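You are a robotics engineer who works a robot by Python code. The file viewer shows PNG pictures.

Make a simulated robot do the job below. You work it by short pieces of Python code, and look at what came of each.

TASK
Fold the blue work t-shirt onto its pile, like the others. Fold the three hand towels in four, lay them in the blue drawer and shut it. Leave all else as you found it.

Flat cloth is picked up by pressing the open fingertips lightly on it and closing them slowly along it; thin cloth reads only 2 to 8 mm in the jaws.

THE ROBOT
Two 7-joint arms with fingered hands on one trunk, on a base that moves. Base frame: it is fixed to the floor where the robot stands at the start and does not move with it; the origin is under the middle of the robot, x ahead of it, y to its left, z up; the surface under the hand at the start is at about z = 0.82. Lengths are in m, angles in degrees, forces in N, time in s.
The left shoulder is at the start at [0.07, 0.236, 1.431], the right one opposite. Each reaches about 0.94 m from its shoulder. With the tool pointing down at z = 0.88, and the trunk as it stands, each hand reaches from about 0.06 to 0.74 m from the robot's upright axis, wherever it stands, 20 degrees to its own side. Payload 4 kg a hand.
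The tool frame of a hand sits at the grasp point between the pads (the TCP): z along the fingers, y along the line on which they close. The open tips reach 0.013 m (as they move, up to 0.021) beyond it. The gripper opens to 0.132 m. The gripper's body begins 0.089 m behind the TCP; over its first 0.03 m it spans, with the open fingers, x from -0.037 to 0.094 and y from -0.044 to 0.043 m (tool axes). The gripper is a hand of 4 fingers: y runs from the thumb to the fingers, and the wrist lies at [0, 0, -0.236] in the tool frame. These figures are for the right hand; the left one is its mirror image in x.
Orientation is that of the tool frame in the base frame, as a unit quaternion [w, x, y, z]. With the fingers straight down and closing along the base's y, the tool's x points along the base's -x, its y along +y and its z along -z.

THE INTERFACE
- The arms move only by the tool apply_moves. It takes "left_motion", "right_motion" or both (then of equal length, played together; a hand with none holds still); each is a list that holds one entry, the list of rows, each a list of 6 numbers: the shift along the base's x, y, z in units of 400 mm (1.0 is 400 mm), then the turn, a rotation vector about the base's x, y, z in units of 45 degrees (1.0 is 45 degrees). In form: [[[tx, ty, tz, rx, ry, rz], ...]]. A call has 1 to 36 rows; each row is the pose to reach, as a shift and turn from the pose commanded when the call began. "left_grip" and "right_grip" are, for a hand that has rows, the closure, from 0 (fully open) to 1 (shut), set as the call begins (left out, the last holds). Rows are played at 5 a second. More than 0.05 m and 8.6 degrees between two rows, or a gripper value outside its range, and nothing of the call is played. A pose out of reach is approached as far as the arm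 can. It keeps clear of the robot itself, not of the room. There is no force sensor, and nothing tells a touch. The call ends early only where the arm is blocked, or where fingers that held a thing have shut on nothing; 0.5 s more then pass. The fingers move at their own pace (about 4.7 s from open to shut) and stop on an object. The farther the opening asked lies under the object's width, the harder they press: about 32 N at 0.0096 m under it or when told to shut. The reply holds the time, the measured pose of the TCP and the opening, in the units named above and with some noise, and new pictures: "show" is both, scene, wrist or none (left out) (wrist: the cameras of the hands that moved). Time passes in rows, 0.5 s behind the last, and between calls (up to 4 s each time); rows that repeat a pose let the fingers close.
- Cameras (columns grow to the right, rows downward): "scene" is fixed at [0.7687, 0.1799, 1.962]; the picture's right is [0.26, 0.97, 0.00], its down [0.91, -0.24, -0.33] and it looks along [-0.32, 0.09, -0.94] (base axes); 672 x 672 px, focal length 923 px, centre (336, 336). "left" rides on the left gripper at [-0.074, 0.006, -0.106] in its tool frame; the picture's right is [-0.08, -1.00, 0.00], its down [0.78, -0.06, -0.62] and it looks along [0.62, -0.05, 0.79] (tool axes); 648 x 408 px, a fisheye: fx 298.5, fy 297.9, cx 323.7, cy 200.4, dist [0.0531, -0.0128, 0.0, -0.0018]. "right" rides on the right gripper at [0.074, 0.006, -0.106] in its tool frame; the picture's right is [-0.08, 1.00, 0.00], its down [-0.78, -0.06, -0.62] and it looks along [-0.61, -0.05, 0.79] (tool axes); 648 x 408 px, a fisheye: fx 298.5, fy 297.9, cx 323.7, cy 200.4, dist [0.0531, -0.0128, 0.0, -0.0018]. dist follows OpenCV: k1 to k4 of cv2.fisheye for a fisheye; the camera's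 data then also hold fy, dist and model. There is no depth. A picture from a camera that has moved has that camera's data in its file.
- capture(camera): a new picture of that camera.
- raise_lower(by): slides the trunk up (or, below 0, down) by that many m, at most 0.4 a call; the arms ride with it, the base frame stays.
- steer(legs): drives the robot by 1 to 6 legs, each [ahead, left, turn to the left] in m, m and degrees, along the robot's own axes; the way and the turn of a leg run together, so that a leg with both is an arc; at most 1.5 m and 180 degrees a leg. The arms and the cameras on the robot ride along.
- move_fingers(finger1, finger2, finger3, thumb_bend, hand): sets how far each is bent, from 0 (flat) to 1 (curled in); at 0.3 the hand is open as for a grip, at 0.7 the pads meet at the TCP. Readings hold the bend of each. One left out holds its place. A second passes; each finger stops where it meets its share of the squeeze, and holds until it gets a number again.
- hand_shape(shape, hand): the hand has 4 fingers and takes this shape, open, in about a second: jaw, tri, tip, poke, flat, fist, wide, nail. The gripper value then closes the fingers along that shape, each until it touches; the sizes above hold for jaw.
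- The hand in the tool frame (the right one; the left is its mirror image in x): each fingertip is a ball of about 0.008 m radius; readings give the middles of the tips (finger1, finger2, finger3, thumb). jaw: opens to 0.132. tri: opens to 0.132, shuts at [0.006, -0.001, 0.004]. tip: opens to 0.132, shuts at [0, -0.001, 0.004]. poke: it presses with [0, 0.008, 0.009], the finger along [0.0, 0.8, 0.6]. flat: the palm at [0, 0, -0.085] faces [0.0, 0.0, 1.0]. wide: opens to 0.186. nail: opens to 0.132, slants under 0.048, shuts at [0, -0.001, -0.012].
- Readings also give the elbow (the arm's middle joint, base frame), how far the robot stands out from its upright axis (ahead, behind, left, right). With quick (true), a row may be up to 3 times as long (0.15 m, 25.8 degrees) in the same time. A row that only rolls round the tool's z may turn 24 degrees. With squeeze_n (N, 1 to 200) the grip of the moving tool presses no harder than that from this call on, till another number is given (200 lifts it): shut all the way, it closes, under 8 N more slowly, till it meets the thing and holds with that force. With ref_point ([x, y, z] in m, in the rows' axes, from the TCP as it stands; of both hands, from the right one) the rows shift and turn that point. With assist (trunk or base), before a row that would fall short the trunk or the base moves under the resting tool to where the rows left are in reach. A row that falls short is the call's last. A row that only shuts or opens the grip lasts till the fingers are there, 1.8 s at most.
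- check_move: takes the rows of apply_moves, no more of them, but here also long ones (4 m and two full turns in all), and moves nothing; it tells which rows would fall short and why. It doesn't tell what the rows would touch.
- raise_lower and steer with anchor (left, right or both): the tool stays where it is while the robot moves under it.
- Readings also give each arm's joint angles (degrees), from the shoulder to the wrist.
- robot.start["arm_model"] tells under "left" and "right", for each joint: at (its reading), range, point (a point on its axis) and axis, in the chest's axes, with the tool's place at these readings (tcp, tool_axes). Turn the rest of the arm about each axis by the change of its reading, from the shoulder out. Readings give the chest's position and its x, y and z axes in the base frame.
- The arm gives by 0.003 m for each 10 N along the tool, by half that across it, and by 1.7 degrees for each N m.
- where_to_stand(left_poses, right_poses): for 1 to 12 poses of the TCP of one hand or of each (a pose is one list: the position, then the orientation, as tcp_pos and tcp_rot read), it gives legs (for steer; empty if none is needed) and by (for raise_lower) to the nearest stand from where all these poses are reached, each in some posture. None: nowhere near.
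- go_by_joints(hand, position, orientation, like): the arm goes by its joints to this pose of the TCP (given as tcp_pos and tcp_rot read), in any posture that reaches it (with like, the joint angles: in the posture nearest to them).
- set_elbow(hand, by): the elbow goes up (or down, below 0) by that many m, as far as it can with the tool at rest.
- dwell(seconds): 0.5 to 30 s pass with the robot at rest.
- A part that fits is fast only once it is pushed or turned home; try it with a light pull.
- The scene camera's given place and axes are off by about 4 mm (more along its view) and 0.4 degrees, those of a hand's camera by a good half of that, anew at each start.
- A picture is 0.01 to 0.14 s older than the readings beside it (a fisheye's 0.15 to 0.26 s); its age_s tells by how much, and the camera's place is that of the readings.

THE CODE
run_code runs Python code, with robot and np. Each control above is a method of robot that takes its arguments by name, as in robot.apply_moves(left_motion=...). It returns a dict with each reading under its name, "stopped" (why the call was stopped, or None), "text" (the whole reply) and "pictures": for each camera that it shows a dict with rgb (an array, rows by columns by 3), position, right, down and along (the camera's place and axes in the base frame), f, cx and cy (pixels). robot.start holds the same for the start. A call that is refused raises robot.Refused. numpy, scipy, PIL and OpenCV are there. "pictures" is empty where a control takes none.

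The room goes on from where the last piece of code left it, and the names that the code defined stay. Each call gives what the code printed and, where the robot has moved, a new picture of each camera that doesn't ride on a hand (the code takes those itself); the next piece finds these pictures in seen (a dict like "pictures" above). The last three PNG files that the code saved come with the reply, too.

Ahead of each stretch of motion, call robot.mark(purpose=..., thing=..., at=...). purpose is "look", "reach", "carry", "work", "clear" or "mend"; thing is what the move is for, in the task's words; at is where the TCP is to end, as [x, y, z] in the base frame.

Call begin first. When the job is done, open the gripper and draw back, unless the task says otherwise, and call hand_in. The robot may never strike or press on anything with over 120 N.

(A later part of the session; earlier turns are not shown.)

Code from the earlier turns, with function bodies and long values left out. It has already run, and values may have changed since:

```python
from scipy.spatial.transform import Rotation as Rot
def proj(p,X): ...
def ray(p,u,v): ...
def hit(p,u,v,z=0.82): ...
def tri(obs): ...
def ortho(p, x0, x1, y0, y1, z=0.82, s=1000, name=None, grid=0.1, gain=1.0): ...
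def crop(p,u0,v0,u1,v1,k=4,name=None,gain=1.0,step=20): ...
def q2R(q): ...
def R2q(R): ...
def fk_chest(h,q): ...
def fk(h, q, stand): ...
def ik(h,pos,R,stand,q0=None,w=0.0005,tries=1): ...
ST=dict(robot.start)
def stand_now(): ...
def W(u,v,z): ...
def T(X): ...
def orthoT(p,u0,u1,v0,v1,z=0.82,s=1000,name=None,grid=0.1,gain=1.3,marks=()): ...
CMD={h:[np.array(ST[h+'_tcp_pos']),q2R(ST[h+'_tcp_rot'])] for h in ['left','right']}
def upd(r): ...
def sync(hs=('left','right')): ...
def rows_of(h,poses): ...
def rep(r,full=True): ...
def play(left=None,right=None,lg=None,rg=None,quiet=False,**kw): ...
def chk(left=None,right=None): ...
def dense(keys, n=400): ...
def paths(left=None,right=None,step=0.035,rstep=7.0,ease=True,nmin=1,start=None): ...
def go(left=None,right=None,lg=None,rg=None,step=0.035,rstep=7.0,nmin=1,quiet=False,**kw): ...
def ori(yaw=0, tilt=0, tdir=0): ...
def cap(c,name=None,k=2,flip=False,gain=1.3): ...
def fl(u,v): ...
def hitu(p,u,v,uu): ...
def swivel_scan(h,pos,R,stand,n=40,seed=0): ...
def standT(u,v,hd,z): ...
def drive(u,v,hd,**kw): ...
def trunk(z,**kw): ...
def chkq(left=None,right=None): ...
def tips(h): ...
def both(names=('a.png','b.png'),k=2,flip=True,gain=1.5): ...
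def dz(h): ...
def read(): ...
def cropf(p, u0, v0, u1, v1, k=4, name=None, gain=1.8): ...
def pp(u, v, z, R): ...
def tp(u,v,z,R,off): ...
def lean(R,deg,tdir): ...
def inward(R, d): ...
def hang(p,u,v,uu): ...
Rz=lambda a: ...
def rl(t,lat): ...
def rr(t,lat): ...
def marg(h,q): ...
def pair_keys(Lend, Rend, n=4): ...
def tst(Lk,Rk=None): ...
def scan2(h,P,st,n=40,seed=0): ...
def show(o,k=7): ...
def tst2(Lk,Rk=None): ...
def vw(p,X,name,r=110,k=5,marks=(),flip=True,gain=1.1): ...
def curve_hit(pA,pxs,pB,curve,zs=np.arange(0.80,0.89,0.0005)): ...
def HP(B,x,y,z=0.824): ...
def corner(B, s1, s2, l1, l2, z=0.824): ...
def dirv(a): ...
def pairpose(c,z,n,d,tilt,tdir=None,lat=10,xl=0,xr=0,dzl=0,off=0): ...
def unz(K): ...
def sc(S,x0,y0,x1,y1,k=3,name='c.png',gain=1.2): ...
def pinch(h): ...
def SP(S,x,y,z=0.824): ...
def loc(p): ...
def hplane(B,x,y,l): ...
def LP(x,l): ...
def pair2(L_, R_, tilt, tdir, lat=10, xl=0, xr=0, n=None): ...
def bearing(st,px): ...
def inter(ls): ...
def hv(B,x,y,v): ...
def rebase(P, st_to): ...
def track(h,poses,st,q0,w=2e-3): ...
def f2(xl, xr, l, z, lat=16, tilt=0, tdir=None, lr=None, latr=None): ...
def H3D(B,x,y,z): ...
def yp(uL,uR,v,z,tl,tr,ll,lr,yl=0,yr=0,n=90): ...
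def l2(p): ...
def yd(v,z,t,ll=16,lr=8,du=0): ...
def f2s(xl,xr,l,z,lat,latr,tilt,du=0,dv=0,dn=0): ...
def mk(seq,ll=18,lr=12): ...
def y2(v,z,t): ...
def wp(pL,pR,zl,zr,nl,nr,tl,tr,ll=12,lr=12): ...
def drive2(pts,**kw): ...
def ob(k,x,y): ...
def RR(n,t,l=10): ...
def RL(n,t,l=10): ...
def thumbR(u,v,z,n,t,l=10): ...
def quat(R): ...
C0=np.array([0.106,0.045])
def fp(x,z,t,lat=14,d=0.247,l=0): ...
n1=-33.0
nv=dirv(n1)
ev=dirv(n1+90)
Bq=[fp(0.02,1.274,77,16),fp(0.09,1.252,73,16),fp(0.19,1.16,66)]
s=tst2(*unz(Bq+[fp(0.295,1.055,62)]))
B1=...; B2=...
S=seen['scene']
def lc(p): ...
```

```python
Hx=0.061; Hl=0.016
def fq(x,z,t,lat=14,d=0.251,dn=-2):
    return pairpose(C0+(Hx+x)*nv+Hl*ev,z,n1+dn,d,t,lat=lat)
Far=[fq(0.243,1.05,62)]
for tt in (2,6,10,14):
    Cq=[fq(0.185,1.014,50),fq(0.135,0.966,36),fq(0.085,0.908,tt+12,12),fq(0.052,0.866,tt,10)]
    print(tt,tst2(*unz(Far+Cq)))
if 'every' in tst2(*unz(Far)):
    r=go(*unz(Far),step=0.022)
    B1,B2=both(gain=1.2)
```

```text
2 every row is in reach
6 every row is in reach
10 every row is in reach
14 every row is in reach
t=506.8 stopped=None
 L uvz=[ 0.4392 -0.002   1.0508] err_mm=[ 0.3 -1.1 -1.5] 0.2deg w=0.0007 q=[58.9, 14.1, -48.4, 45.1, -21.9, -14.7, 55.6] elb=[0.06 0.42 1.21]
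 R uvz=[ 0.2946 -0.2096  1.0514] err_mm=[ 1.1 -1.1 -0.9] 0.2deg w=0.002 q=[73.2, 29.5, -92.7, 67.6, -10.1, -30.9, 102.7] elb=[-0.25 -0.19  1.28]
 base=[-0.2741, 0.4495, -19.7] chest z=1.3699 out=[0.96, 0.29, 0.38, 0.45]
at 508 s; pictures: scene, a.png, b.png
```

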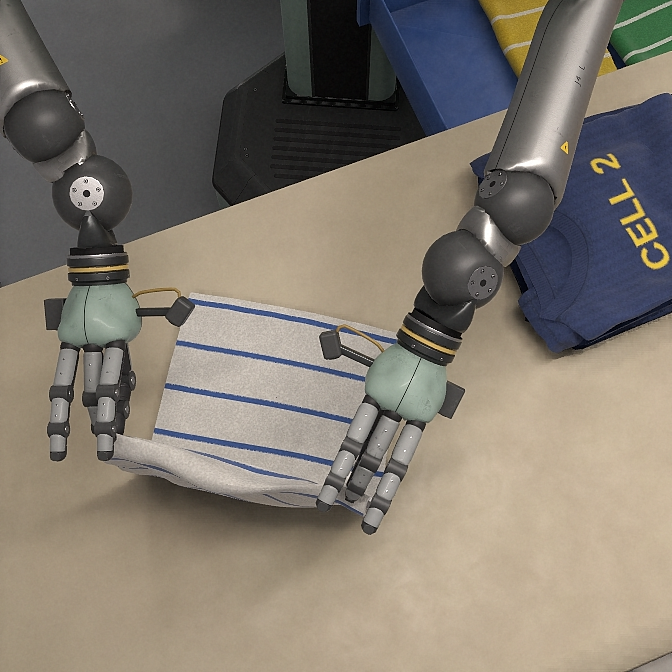

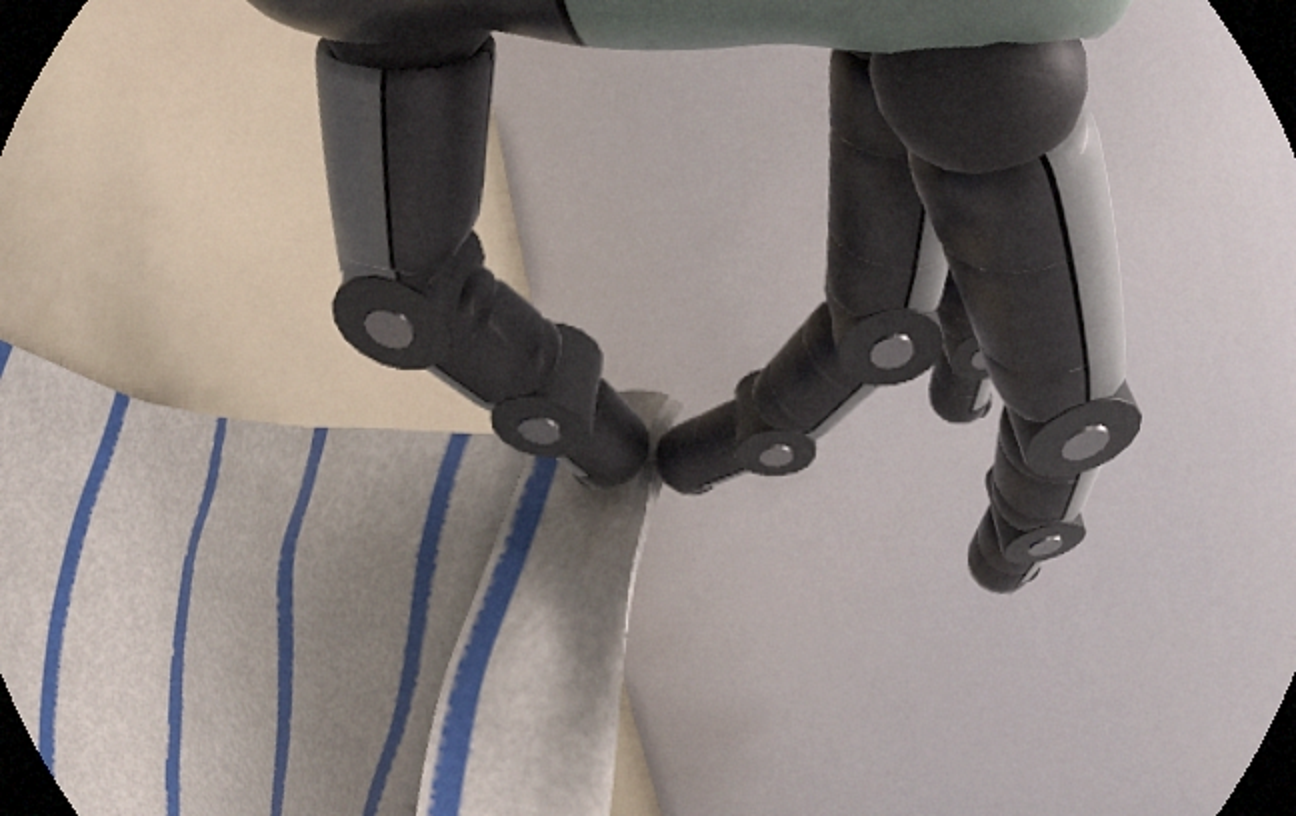

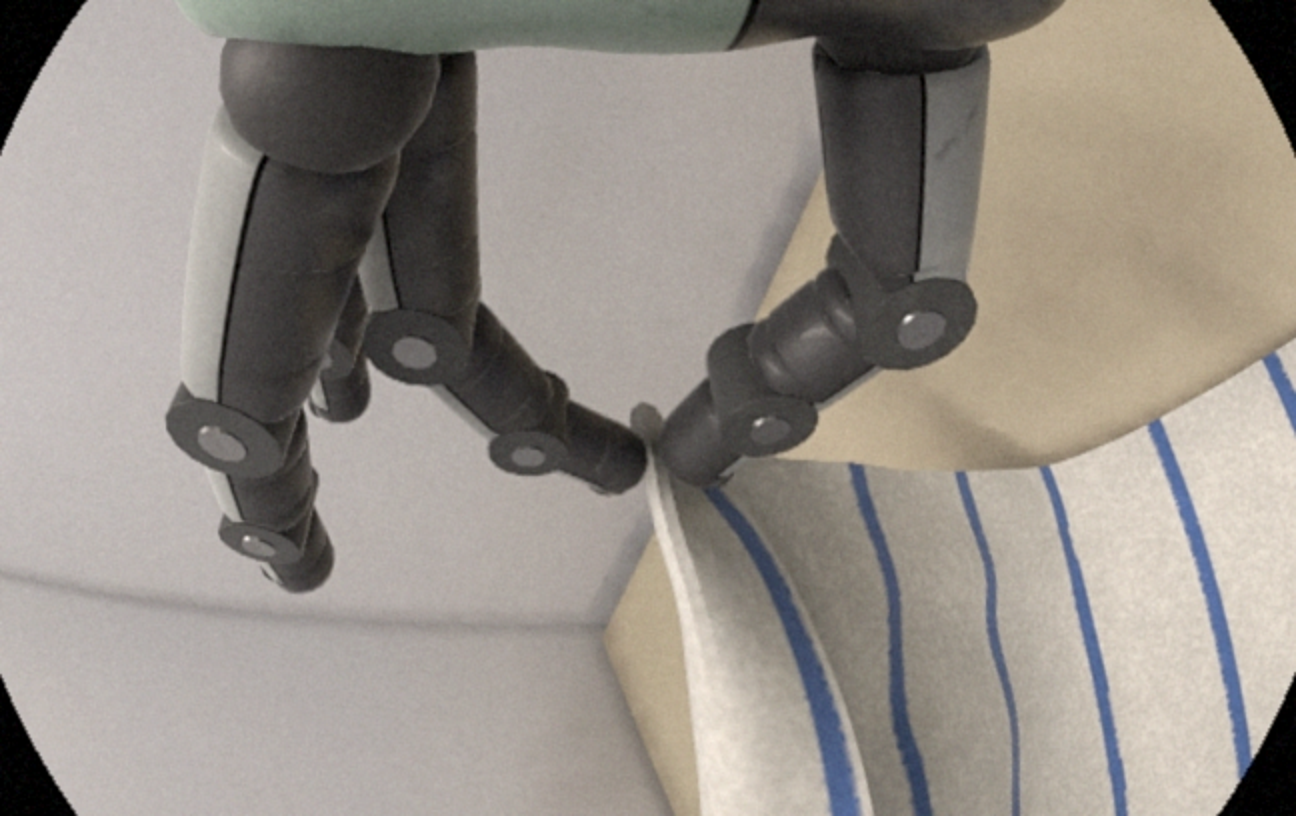

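```python
S=seen['scene']; print(lc(SP(S,190.5,293,0.822)), lc(SP(S,154,432,0.823)),lc(SP(S,166,387,0.823)))
Hx=0.064
Cq=[fq(0.185,1.014,50),fq(0.135,0.966,35),fq(0.085,0.908,14,12)]
s=tst2(*unz(Cq+[fq(0.052,0.868,0,10)])); print(s)
if 'every' in s:
    r=go(*unz(Cq),step=0.022,rstep=6)
    B1,B2=both(gain=1.2)
```

```text
[ 0.0607 -0.1249] [ 0.2532 -0.1236] [ 0.1931 -0.1237]
every row is in reach
t=515.2 stopped=None
 L uvz=[0.3142 0.0794 0.9108] err_mm=[ 2.9 -2.2 -1.9] 0.3deg w=0.0007 q=[69.6, 1.0, -33.3, 8.4, -56.5, -38.1, 56.8] elb=[0.05 0.34 1.27]
 R uvz=[ 0.1673 -0.1268  0.912 ] err_mm=[ 1.1 -1.1 -0.7] 0.3deg w=0.0023 q=[70.7, 21.3, -81.1, 54.2, -61.5, -14.2, 122.5] elb=[-0.21 -0.15  1.26]
 base=[-0.2741, 0.4495, -19.7] chest z=1.3701 out=[0.85, 0.29, 0.3, 0.41]
at 516 s; pictures: scene, a.png, b.png
```

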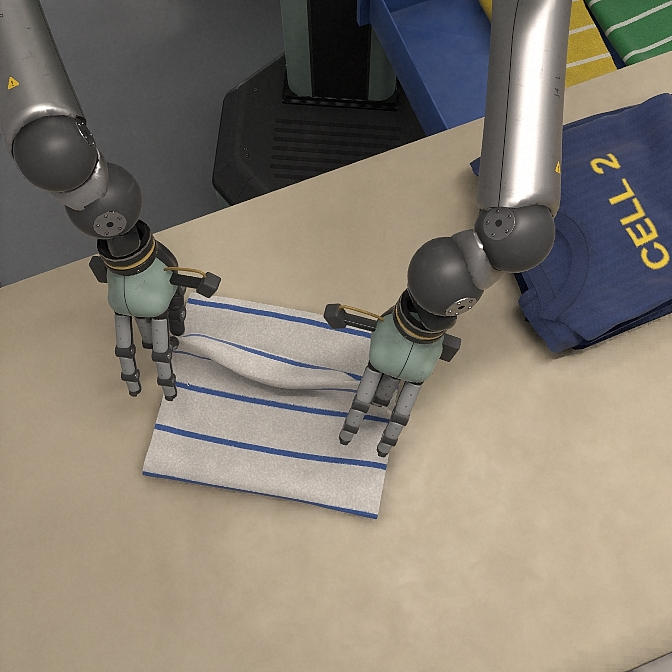

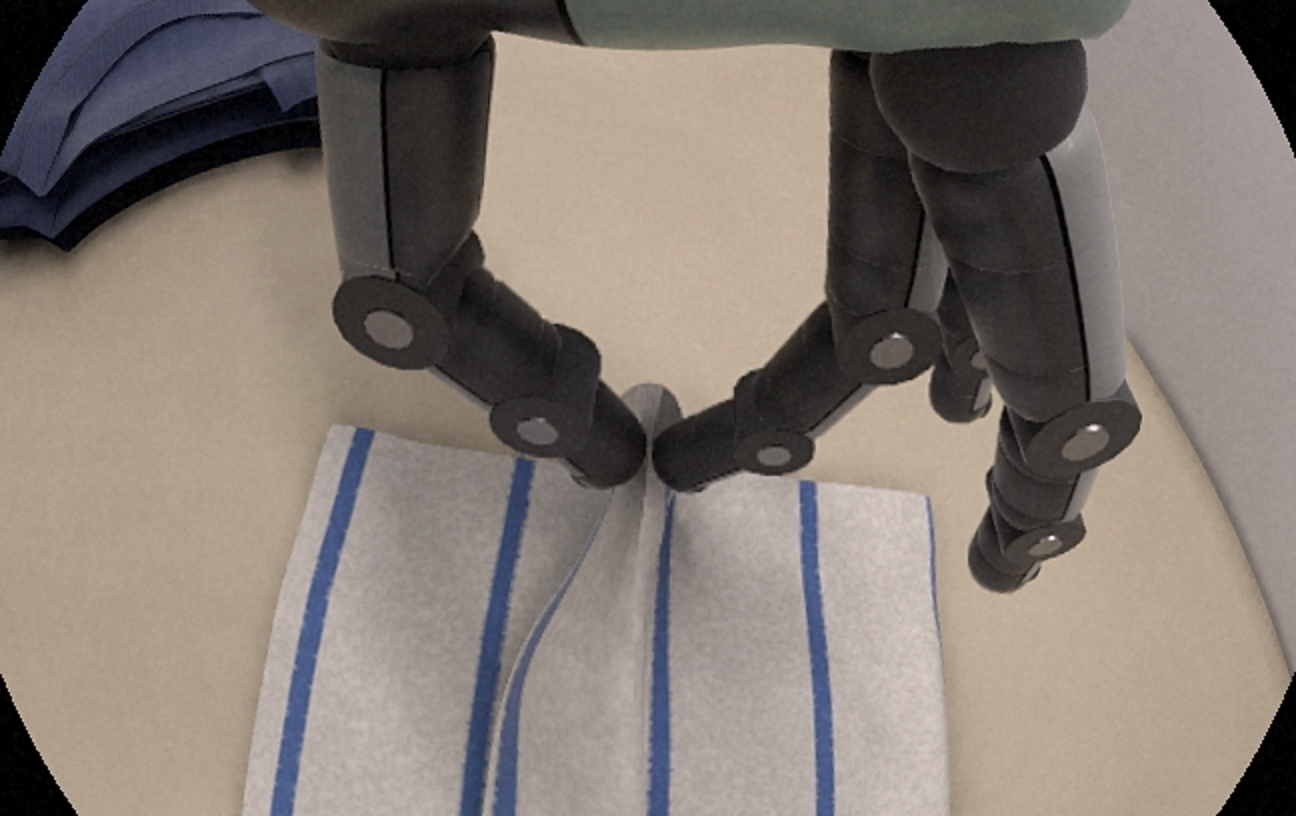

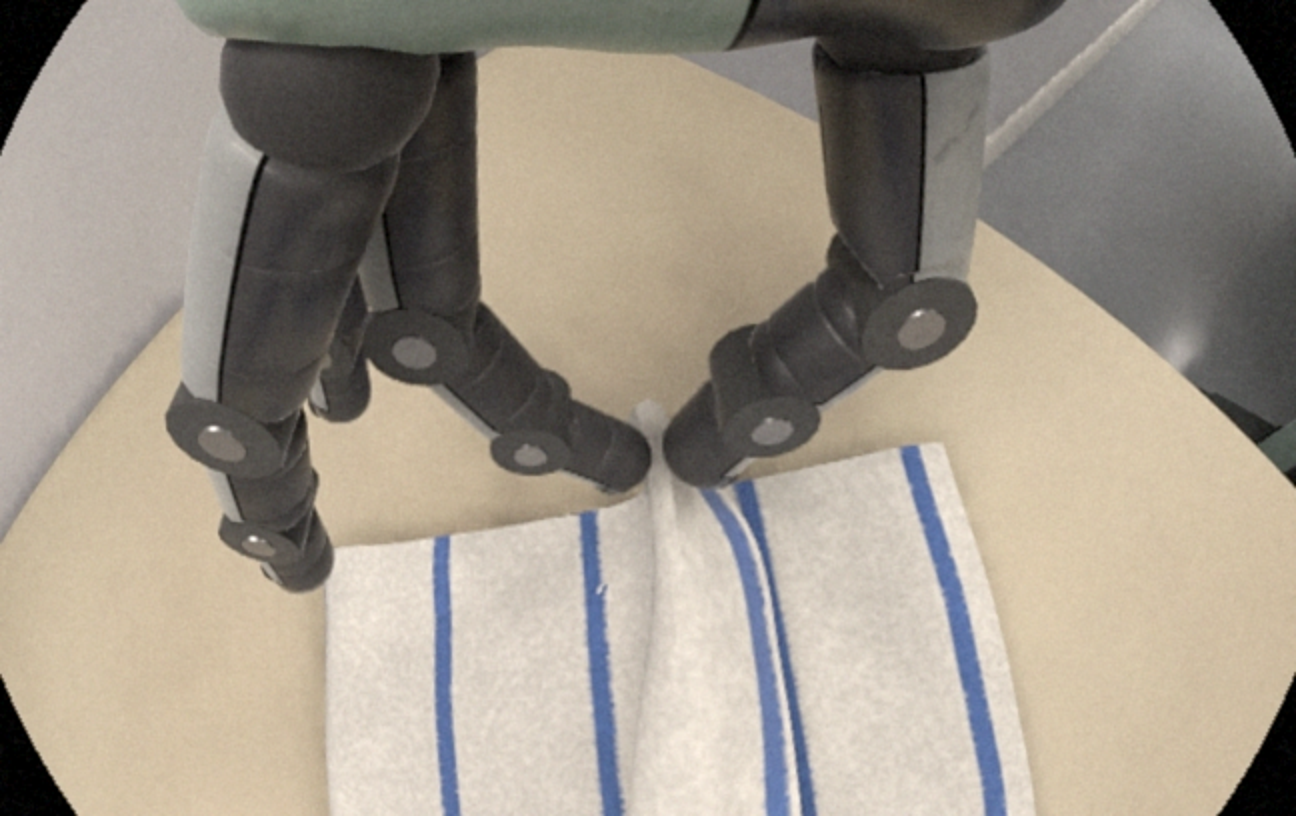

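```python
cL=HP(B1,331,425,0.822); cR=HP(B2,942,443,0.822); print(lc(cL),lc(cR),lc(HP(B1,245,800,0.822)),lc(HP(B2,1032,800,0.822)))
print('pinches',lc(T(ST['left_tcp_pos'])),lc(T(ST['right_tcp_pos'])))
S=seen['scene']; print('fold',lc(SP(S,143,474,0.83)),lc(SP(S,377,518,0.83)),'fold hand',lc(HP(B1,928,497,0.83)),lc(HP(B2,330,550,0.83)))
for (x,y),z in (((652,384),0.915),): print('left ridge end',lc(HP(B1,x,y,z)))
print('right ridge end',lc(HP(B2,648,402,0.912)))
```

```text
[0.0564 0.171 ] [ 0.0536 -0.1285] [0.0485 0.0361] [0.0513 0.0006]
pinches [0.1559 0.1422] [ 0.1449 -0.1107]
fold [ 0.3085 -0.1216] [0.3054 0.1714] fold hand [0.2963 0.1685] [ 0.3044 -0.1268]
left ridge end [0.1558 0.1552]
right ridge end [ 0.1441 -0.1216]
at 516 s; pictures: none, as the robot has not moved
```

```python
def fin(xl,xr,zl,zr,tl,tr,ll=0.147,lr=-0.106):
    return pp(*(C0+xl*nv+ll*ev),zl,RL(n1,tl)),pp(*(C0+xr*nv+lr*ev),zr,RR(n1,tr))
for tl in (-4,0,3):
    K=[fin(0.106,0.105,0.868,0.868,tl,-6)]; s=tst2(*unz(K)); print(tl,s)
    if 'every' in s: break
r=go(*unz(K),step=0.015,rstep=5)
print(tips('left').round(3),tips('right').round(3))
B1,B2=both(gain=1.2)
```

```text
-4 left hand would fall short: row 4 (row 4: the arm is stretched; short by 0.004 m and 1.0 degrees; the last pose is in reach with the trunk moved by -0.05 m; with assist the robot looks for a place from which the rows are in reach)
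0 every row is in reach
t=522.8 stopped=None
 L uvz=[0.2778 0.1095 0.8709] err_mm=[ 2.4 -1.8 -2. ] 0.2deg w=0.001 q=[64.3, -2.2, -3.9, 7.2, -35.6, -68.1, 30.7] elb=[0.04 0.34 1.25]
 R uvz=[ 0.1365 -0.1027  0.8716] err_mm=[ 0.2 -0.6 -1.3] 0.5deg w=0.002 q=[77.0, -3.2, -135.7, 17.7, -54.5, 46.8, 136.1] elb=[-0.14 -0.03  1.27]
 base=[-0.2741, 0.4494, -19.7] chest z=1.3703 out=[0.8, 0.29, 0.3, 0.3]
[[0.331 0.048 0.872]
 [0.284 0.105 0.866]
 [0.355 0.085 0.863]
 [0.269 0.115 0.868]] [[ 0.214 -0.125  0.863]
 [ 0.142 -0.106  0.866]
 [ 0.189 -0.163  0.856]
 [ 0.127 -0.096  0.87 ]]
at 524 s; pictures: scene, a.png, b.png
```

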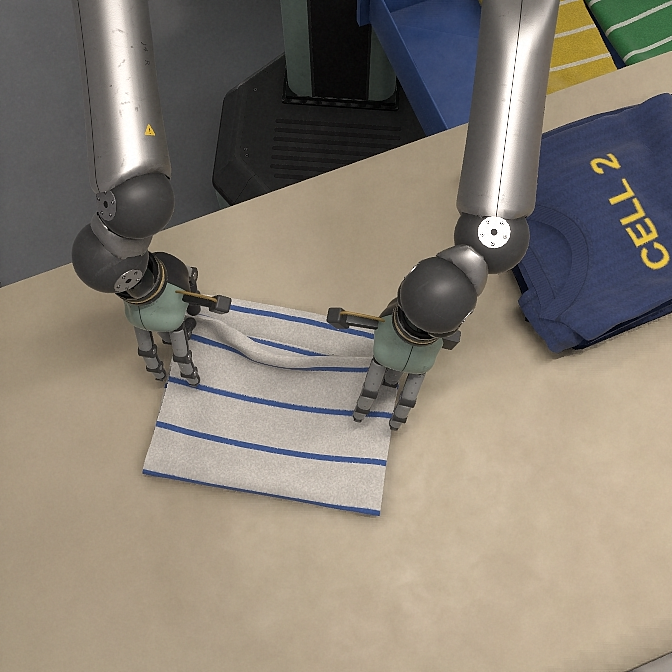

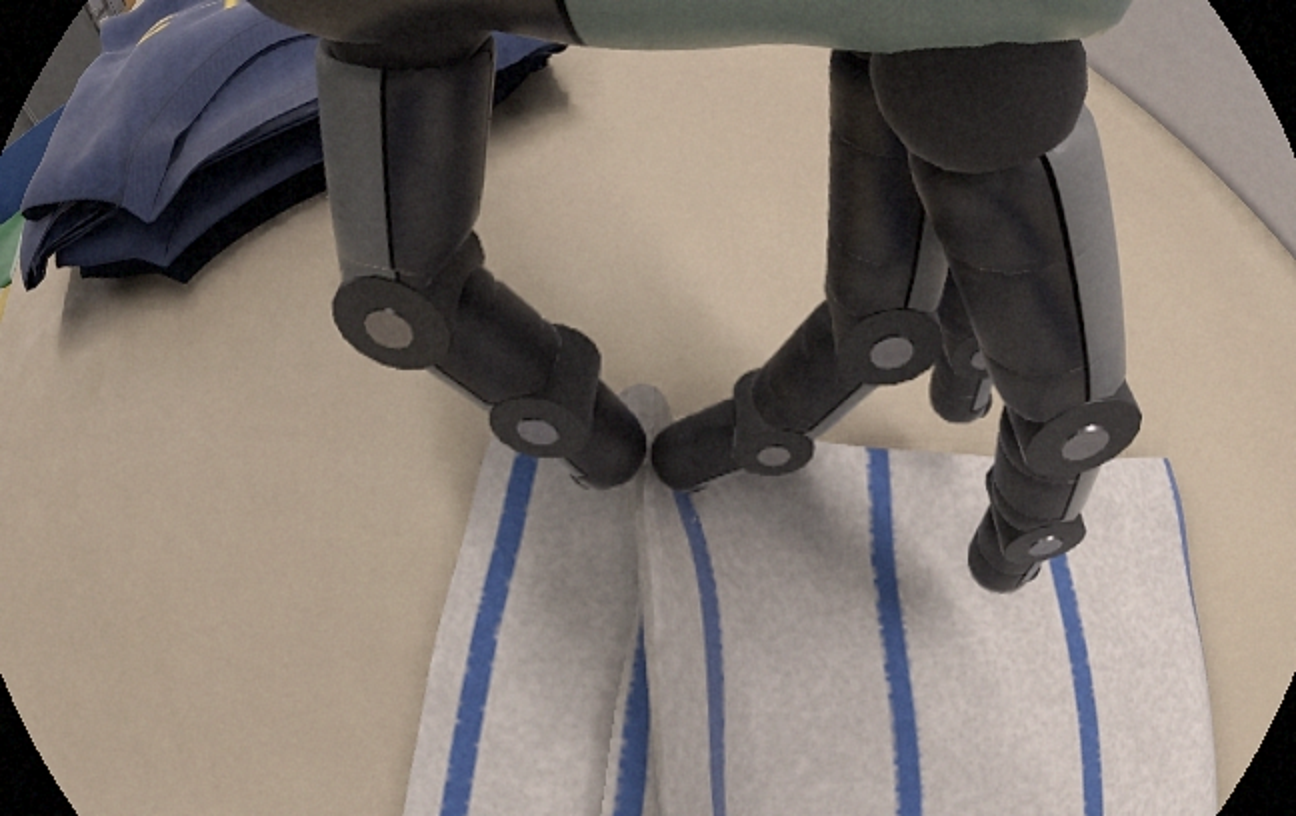

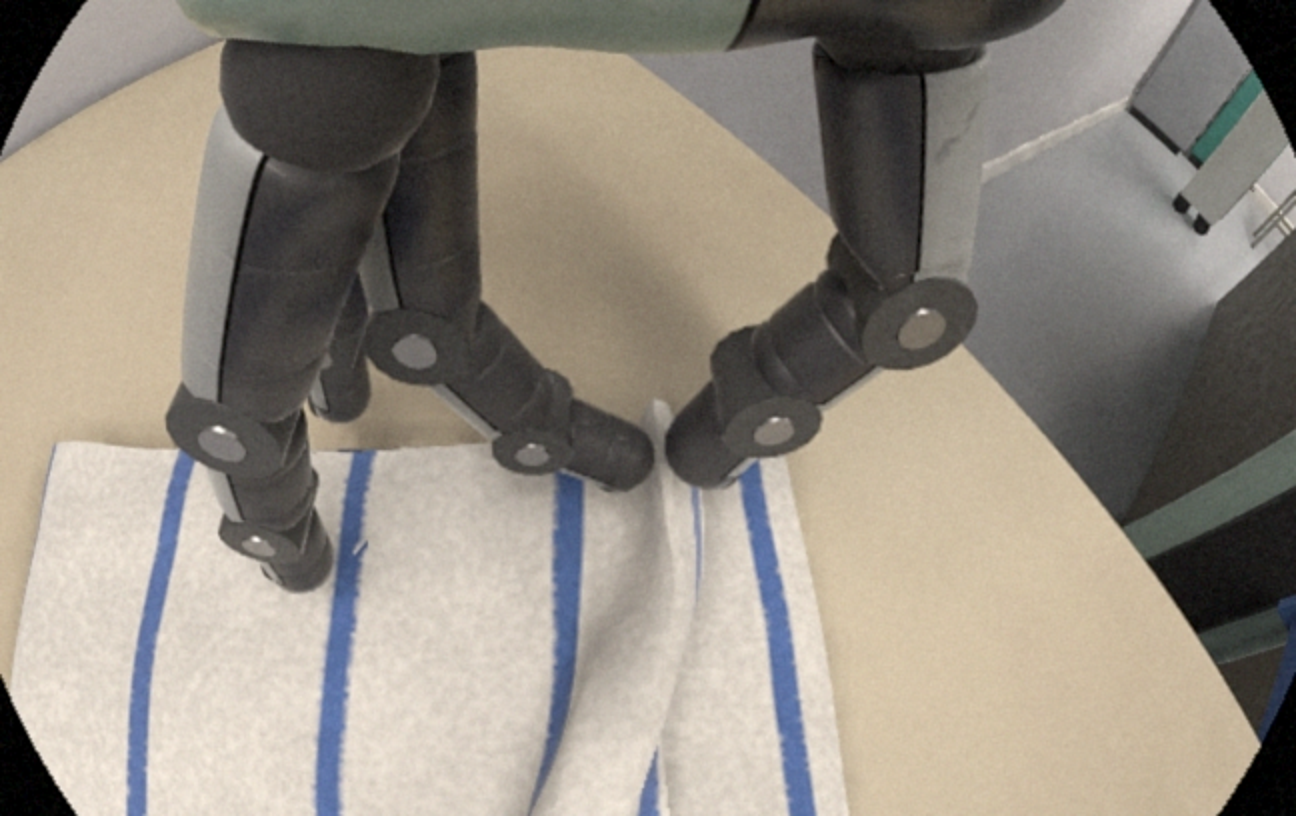

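```python
K=[fin(0.094,0.094,0.884,0.884,-1,-4,0.149,-0.108)]; s=tst2(*unz(K)); print(s)
if 'every' in s:
    r=go(*unz(K),step=0.008,rstep=5)
    B1,B2=both(gain=1.2)
    S=cap('scene'); sc(S,120,270,440,540,k=3,name='c.png')
```

```text
every row is in reach
t=529.7 stopped=None
 L uvz=[0.2668 0.1195 0.8887] err_mm=[ 0.3  0.1 -0.2] 0.1deg w=0.001 q=[58.5, -0.5, -1.3, 21.1, -52.1, -76.3, 45.8] elb=[0.04 0.36 1.22]
 R uvz=[ 0.1261 -0.0981  0.8886] err_mm=[ 0.2 -0.4 -0.3] 0.3deg w=0.002 q=[80.0, 7.5, -113.0, 34.7, -64.1, 24.0, 129.8] elb=[-0.16 -0.09  1.3 ]
 base=[-0.2741, 0.4495, -19.7] chest z=1.3699 out=[0.79, 0.29, 0.29, 0.33]
at 531 s; pictures: scene, a.png, b.png, c.png
```

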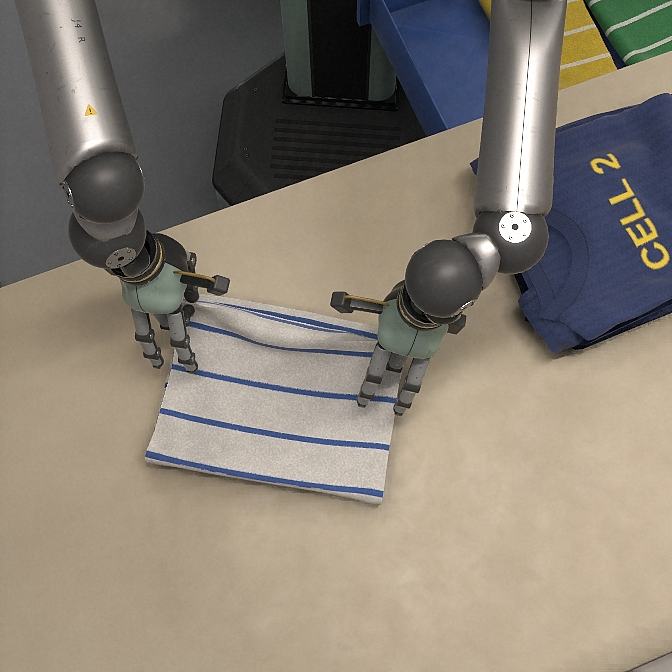

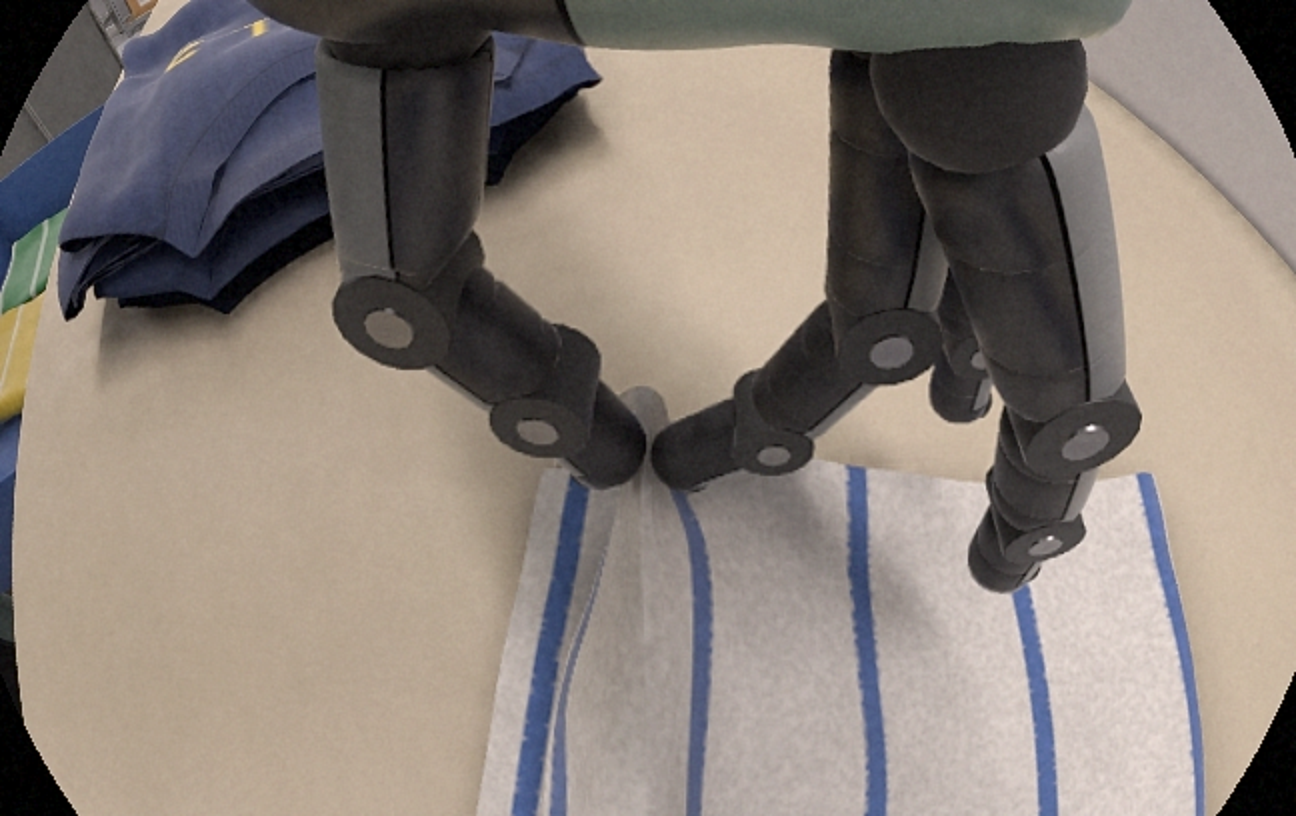

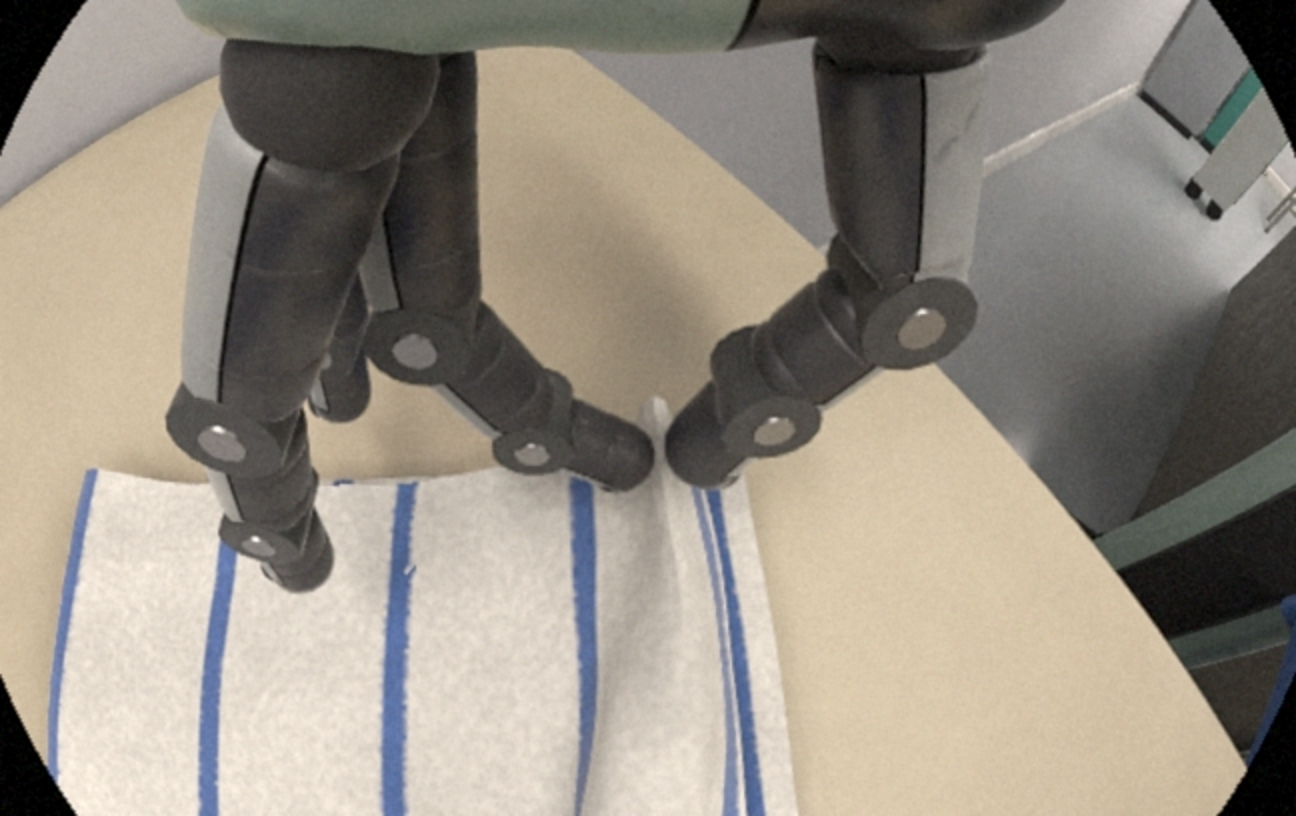

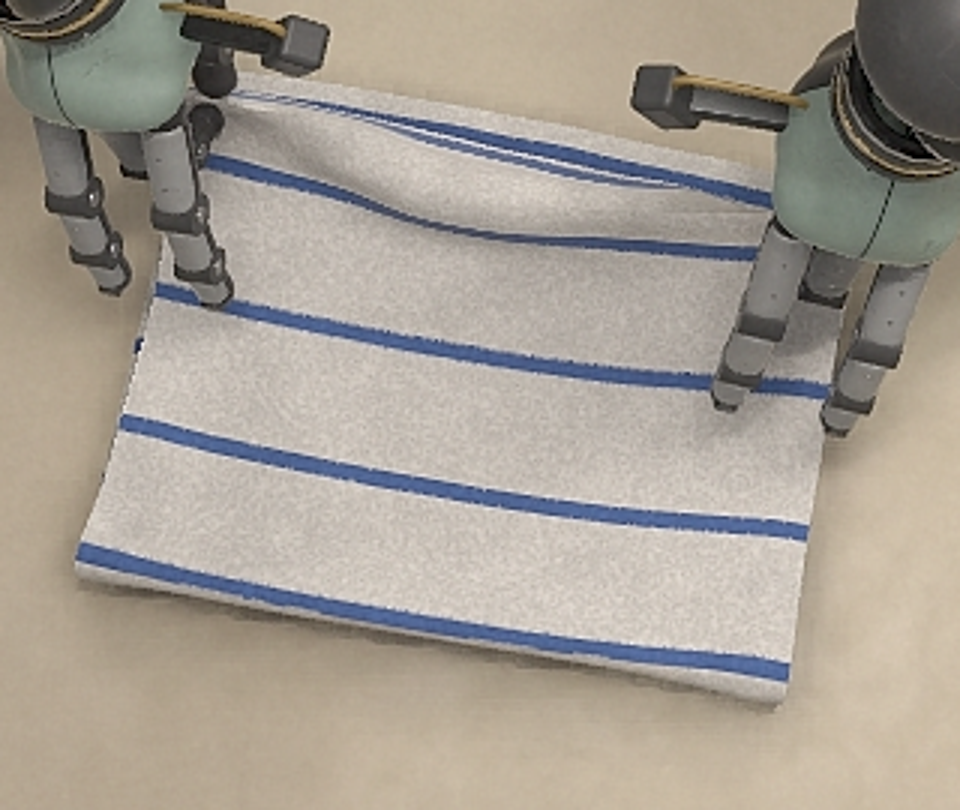

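```python
robot.mark(purpose='clear',thing='white hand towel',at=[float(x) for x in W(0.26,0.12,0.95)])
r=play([tuple(CMD['left'])]*6,[tuple(CMD['right'])]*6,lg=0.63,rg=0.63)
B1,B2=both(gain=1.2)
S=cap('scene'); sc(S,120,270,440,540,k=3,name='c.png')
```

```text
t=534.0 stopped=None
 L uvz=[0.2663 0.1195 0.8885] err_mm=[-0.2  0.1 -0.4] 0.2deg w=0.0492 q=[58.5, -0.5, -1.3, 21.1, -52.1, -76.4, 45.8] elb=[0.04 0.36 1.22]
 R uvz=[ 0.1264 -0.0983  0.8883] err_mm=[ 0.5 -0.6 -0.6] 0.3deg w=0.0482 q=[79.9, 7.3, -113.2, 34.3, -64.0, 24.2, 129.7] elb=[-0.16 -0.09  1.3 ]
 base=[-0.2741, 0.4494, -19.7] chest z=1.3699 out=[0.81, 0.29, 0.29, 0.33]
at 534 s; pictures: scene, a.png, b.png, c.png
```

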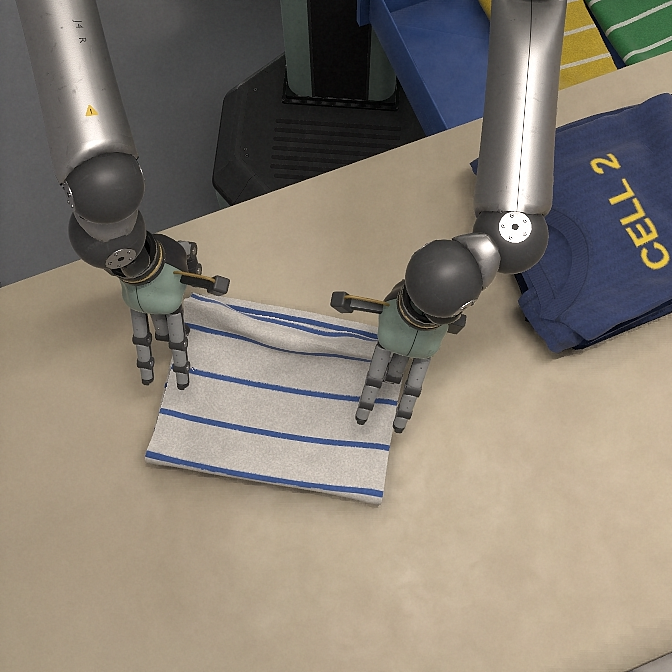

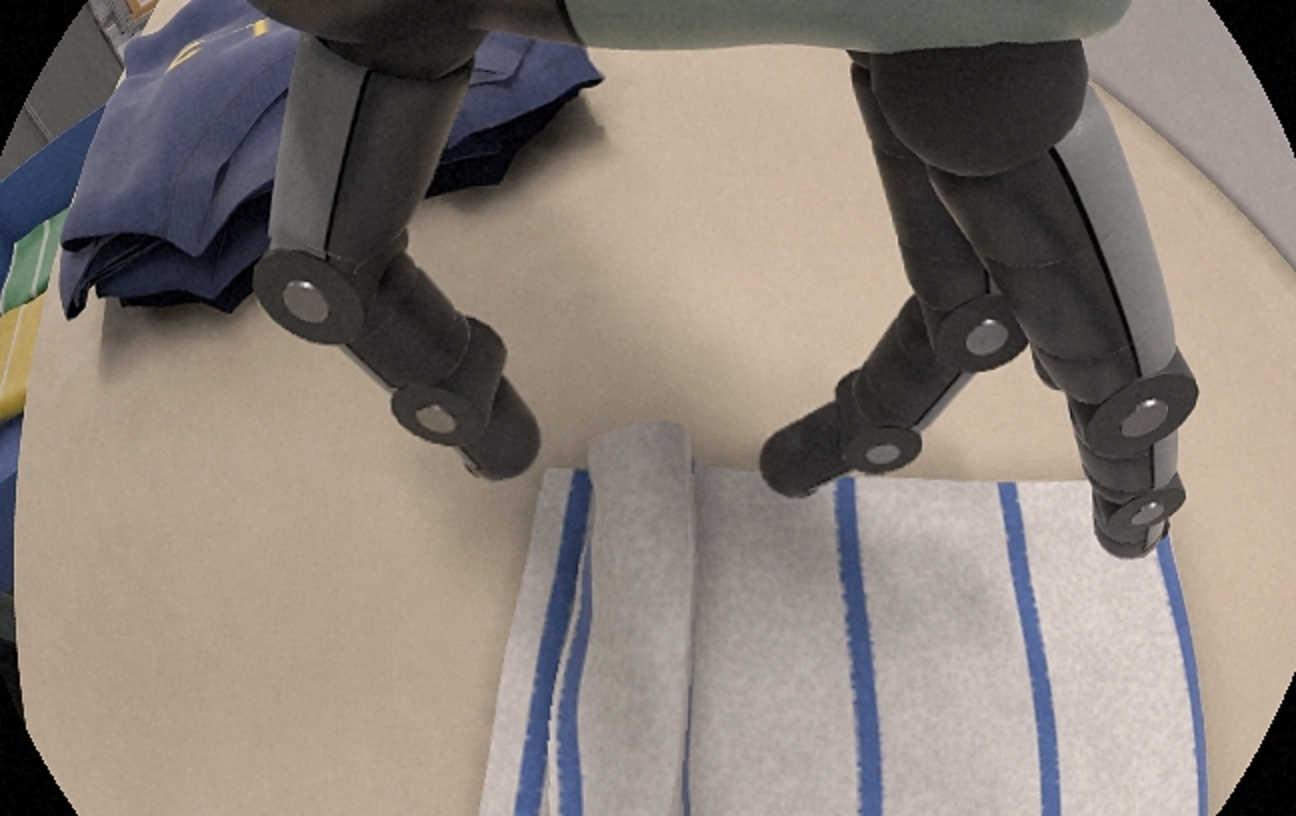

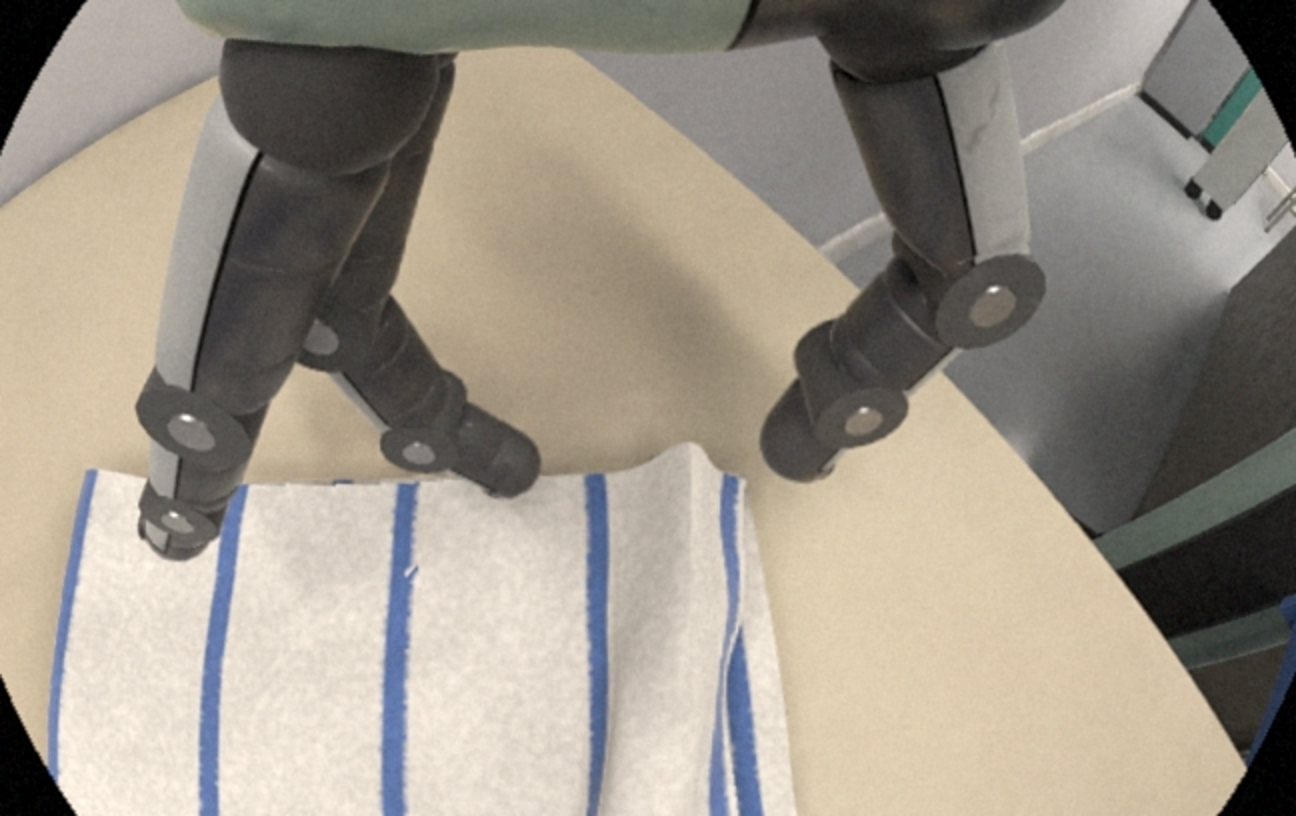

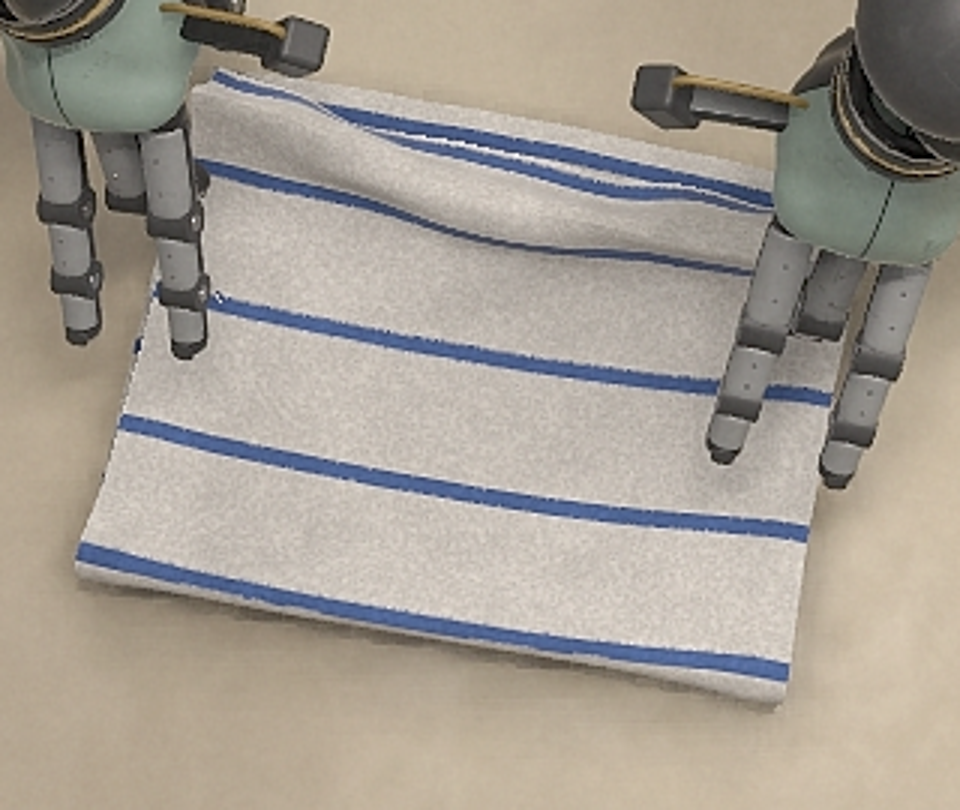

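```python
br=C0+0.055*nv-0.1275*ev; n2=n1+90; WHT=dict(br=br.copy(),nv=nv.copy(),ev=ev.copy(),n1=n1)
XL,XR,LC=0.072,0.207,0.143
print(LP(XL,LC),LP(XR,LC))
for st,tz in [((-0.28,-0.05,18),1.37),((-0.28,-0.07,22),1.37),((-0.30,-0.04,20),1.37)]:
    s=standT(*st,tz); print(st,tz)
    for z,t,du,dv in ((0.8325,2,0,0),(0.87,4,0,0.01),(0.93,10,-0.02,0.05),(0.99,18,-0.03,0.12)):
        PL,PR=f2s(XL,XR,LC,z,22,14,t,du,dv)
        for h,P in (('right',PR),('left',PL)):
            o=scan2(h,P,s,n=16)
            if not o: print('  ',h,z,'none'); continue
            b=max(o,key=lambda a:a[0])
            print('  ',h,z,'n',len(o),'min v',round(min(a[2][1] for a in o),3),'best',round(b[0]),b[1].round(0),b[2].round(2))
```

```text
[ 0.22095307 -0.01116976] [ 0.33417359 -0.08469603]
(-0.28, -0.05, 18) 1.37
   right 0.8325 n 13 min v -0.291 best 13 [ 68.  28. -91.  53. -71.   6.  74.] [ 0.18 -0.29  1.25]
   left 0.8325 n 15 min v 0.075 best 21 [ 31.   5. -55.  81. -55. -60. 151.] [-0.1   0.25  1.08]
   right 0.87 n 13 min v -0.312 best 12 [ 71.  32. -90.  61. -72.   5.  79.] [ 0.18 -0.31  1.27]
   left 0.87 n 15 min v 0.076 best 23 [  85.    0. -123.   90.  -41.  -21. -146.] [0.05 0.28 1.32]
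   right 0.93 n 7 min v -0.344 best 15 [ 75.  37. -89.  79. -69.   4.  90.] [ 0.18 -0.34  1.29]
   left 0.93 n 14 min v 0.173 best 25 [  84.   10. -110.  103.  -59.  -32. -145.] [0.03 0.33 1.32]
   right 0.99 n 7 min v -0.336 best 12 [ 72.  36. -76.  87. -72.  -4.  95.] [ 0.18 -0.34  1.28]
   left 0.99 n 14 min v 0.188 best 22 [ 105.    9. -125.  116.  -54.  -28. -132.] [0.03 0.32 1.45]
(-0.28, -0.07, 22) 1.37
   right 0.8325 n 12 min v -0.307 best 14 [ 67.  32. -90.  57. -70.   4.  78.] [ 0.19 -0.31  1.25]
   left 0.8325 n 15 min v 0.06 best 23 [ 33.   3. -57.  78. -56. -58. 149.] [-0.11  0.24  1.09]
   right 0.87 n 12 min v -0.326 best 12 [ 68.  36. -86.  65. -72.   2.  81.] [ 0.2  -0.33  1.26]
   left 0.87 n 15 min v 0.064 best 20 [  87.   -3. -127.   89.  -37.  -18. -146.] [0.03 0.26 1.34]
   right 0.93 n 8 min v -0.354 best 12 [ 70.  41. -82.  81. -72.  -0.  91.] [ 0.2  -0.35  1.28]
   left 0.93 n 14 min v 0.148 best 22 [  83.    9. -110.  101.  -57.  -31. -150.] [0.   0.32 1.32]
   right 0.99 n 7 min v -0.343 best 13 [ 71.  39. -76.  89. -71.  -4.  98.] [ 0.2  -0.34  1.28]
   left 0.99 n 14 min v 0.179 best 28 [ 100.   12. -119.  114.  -56.  -29. -140.] [-0.    0.34  1.42]
(-0.3, -0.04, 20) 1.37
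   right 0.8325 n 13 min v -0.273 best 14 [ 69.  29. -94.  49. -70.   9.  72.] [ 0.17 -0.27  1.25]
   left 0.8325 n 15 min v 0.094 best 23 [ 34.  -0. -56.  74. -52. -59. 147.] [-0.11  0.25  1.09]
   right 0.87 n 13 min v -0.296 best 12 [ 71.  33. -90.  58. -72.   7.  76.] [ 0.17 -0.3   1.27]
   left 0.87 n 15 min v 0.095 best 20 [  82.   -3. -119.   83.  -43.  -19. -150.] [0.02 0.27 1.31]
   right 0.93 n 8 min v -0.333 best 12 [ 72.  40. -84.  76. -72.   3.  86.] [ 0.17 -0.33  1.29]
   left 0.93 n 14 min v 0.163 best 26 [  89.    3. -116.   97.  -53.  -26. -144.] [0.01 0.31 1.35]
   right 0.99 n 7 min v -0.328 best 12 [ 72.  39. -76.  85. -72.  -2.  93.] [ 0.17 -0.33  1.29]
   left 0.99 n 14 min v 0.205 best 24 [ 104.    6. -123.  110.  -54.  -25. -135.] [0.   0.33 1.44]
at 534 s; pictures: none, as the robot has not moved
```

```python
stG=(-0.28,-0.07,22)
PL,PR=f2s(XL,XR,LC,0.945,22,14,12,-0.02,0.07)
up=lambda h,dz_,dx:(CMD[h][0]+np.array([0,0,dz_])+W(*(dx*nv),0)-W(0,0,0),lean(CMD[h][1],8,n1))
Lk=[up('left',0.035,-0.015),rebase(PL,stG)]; Rk=[up('right',0.035,-0.015),rebase(PR,stG)]
s=tst2(Lk,Rk); print(s,T(Lk[-1][0]),T(Rk[-1][0]))
robot.mark(purpose='reach',thing='white hand towel',at=[float(x) for x in f2s(XL,XR,LC,0.8325,22,14,2)[0][0]])
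if 'every' in s:
    r=go(Lk,Rk,squeeze_n=16)
    e=T(ST['right_elbow']); x,y,h=ST['robot x, y, heading']
    d=Rot.from_euler('z',stG[2]-(h-6.8),degrees=True).apply(e-T([x,y,0])); print('elbow at new stand',(d+[stG[0],stG[1],0]).round(3))
    S=cap('scene'); orthoT(S,0.0,0.5,-0.30,0.22,z=0.825,s=1800,name='c.png',grid=0.05,gain=1.0)
```

```text
every row is in reach [0.00177191 0.04631329 0.94953461] [ 0.0221375  -0.09025925  0.94974546]
t=539.0 stopped=None
 L uvz=[0.0021 0.0465 0.9487] err_mm=[ 0.3  0.2 -0.8] 0.3deg w=0.0492 q=[20.1, 1.8, -58.9, 104.7, 64.4, -95.1, 29.8] elb=[-0.13  0.42  1.05]
 R uvz=[ 0.0222 -0.0907  0.9491] err_mm=[ 0.1 -0.4 -0.6] 0.2deg w=0.0482 q=[88.6, 40.4, -110.0, 89.3, -54.3, 9.8, 103.5] elb=[-0.29 -0.23  1.35]
 base=[-0.2741, 0.4495, -19.7] chest z=1.3704 out=[0.68, 0.29, 0.31, 0.52]
elbow at new stand [ 0.213 -0.344  1.353]
at 539 s; pictures: scene, c.png
```

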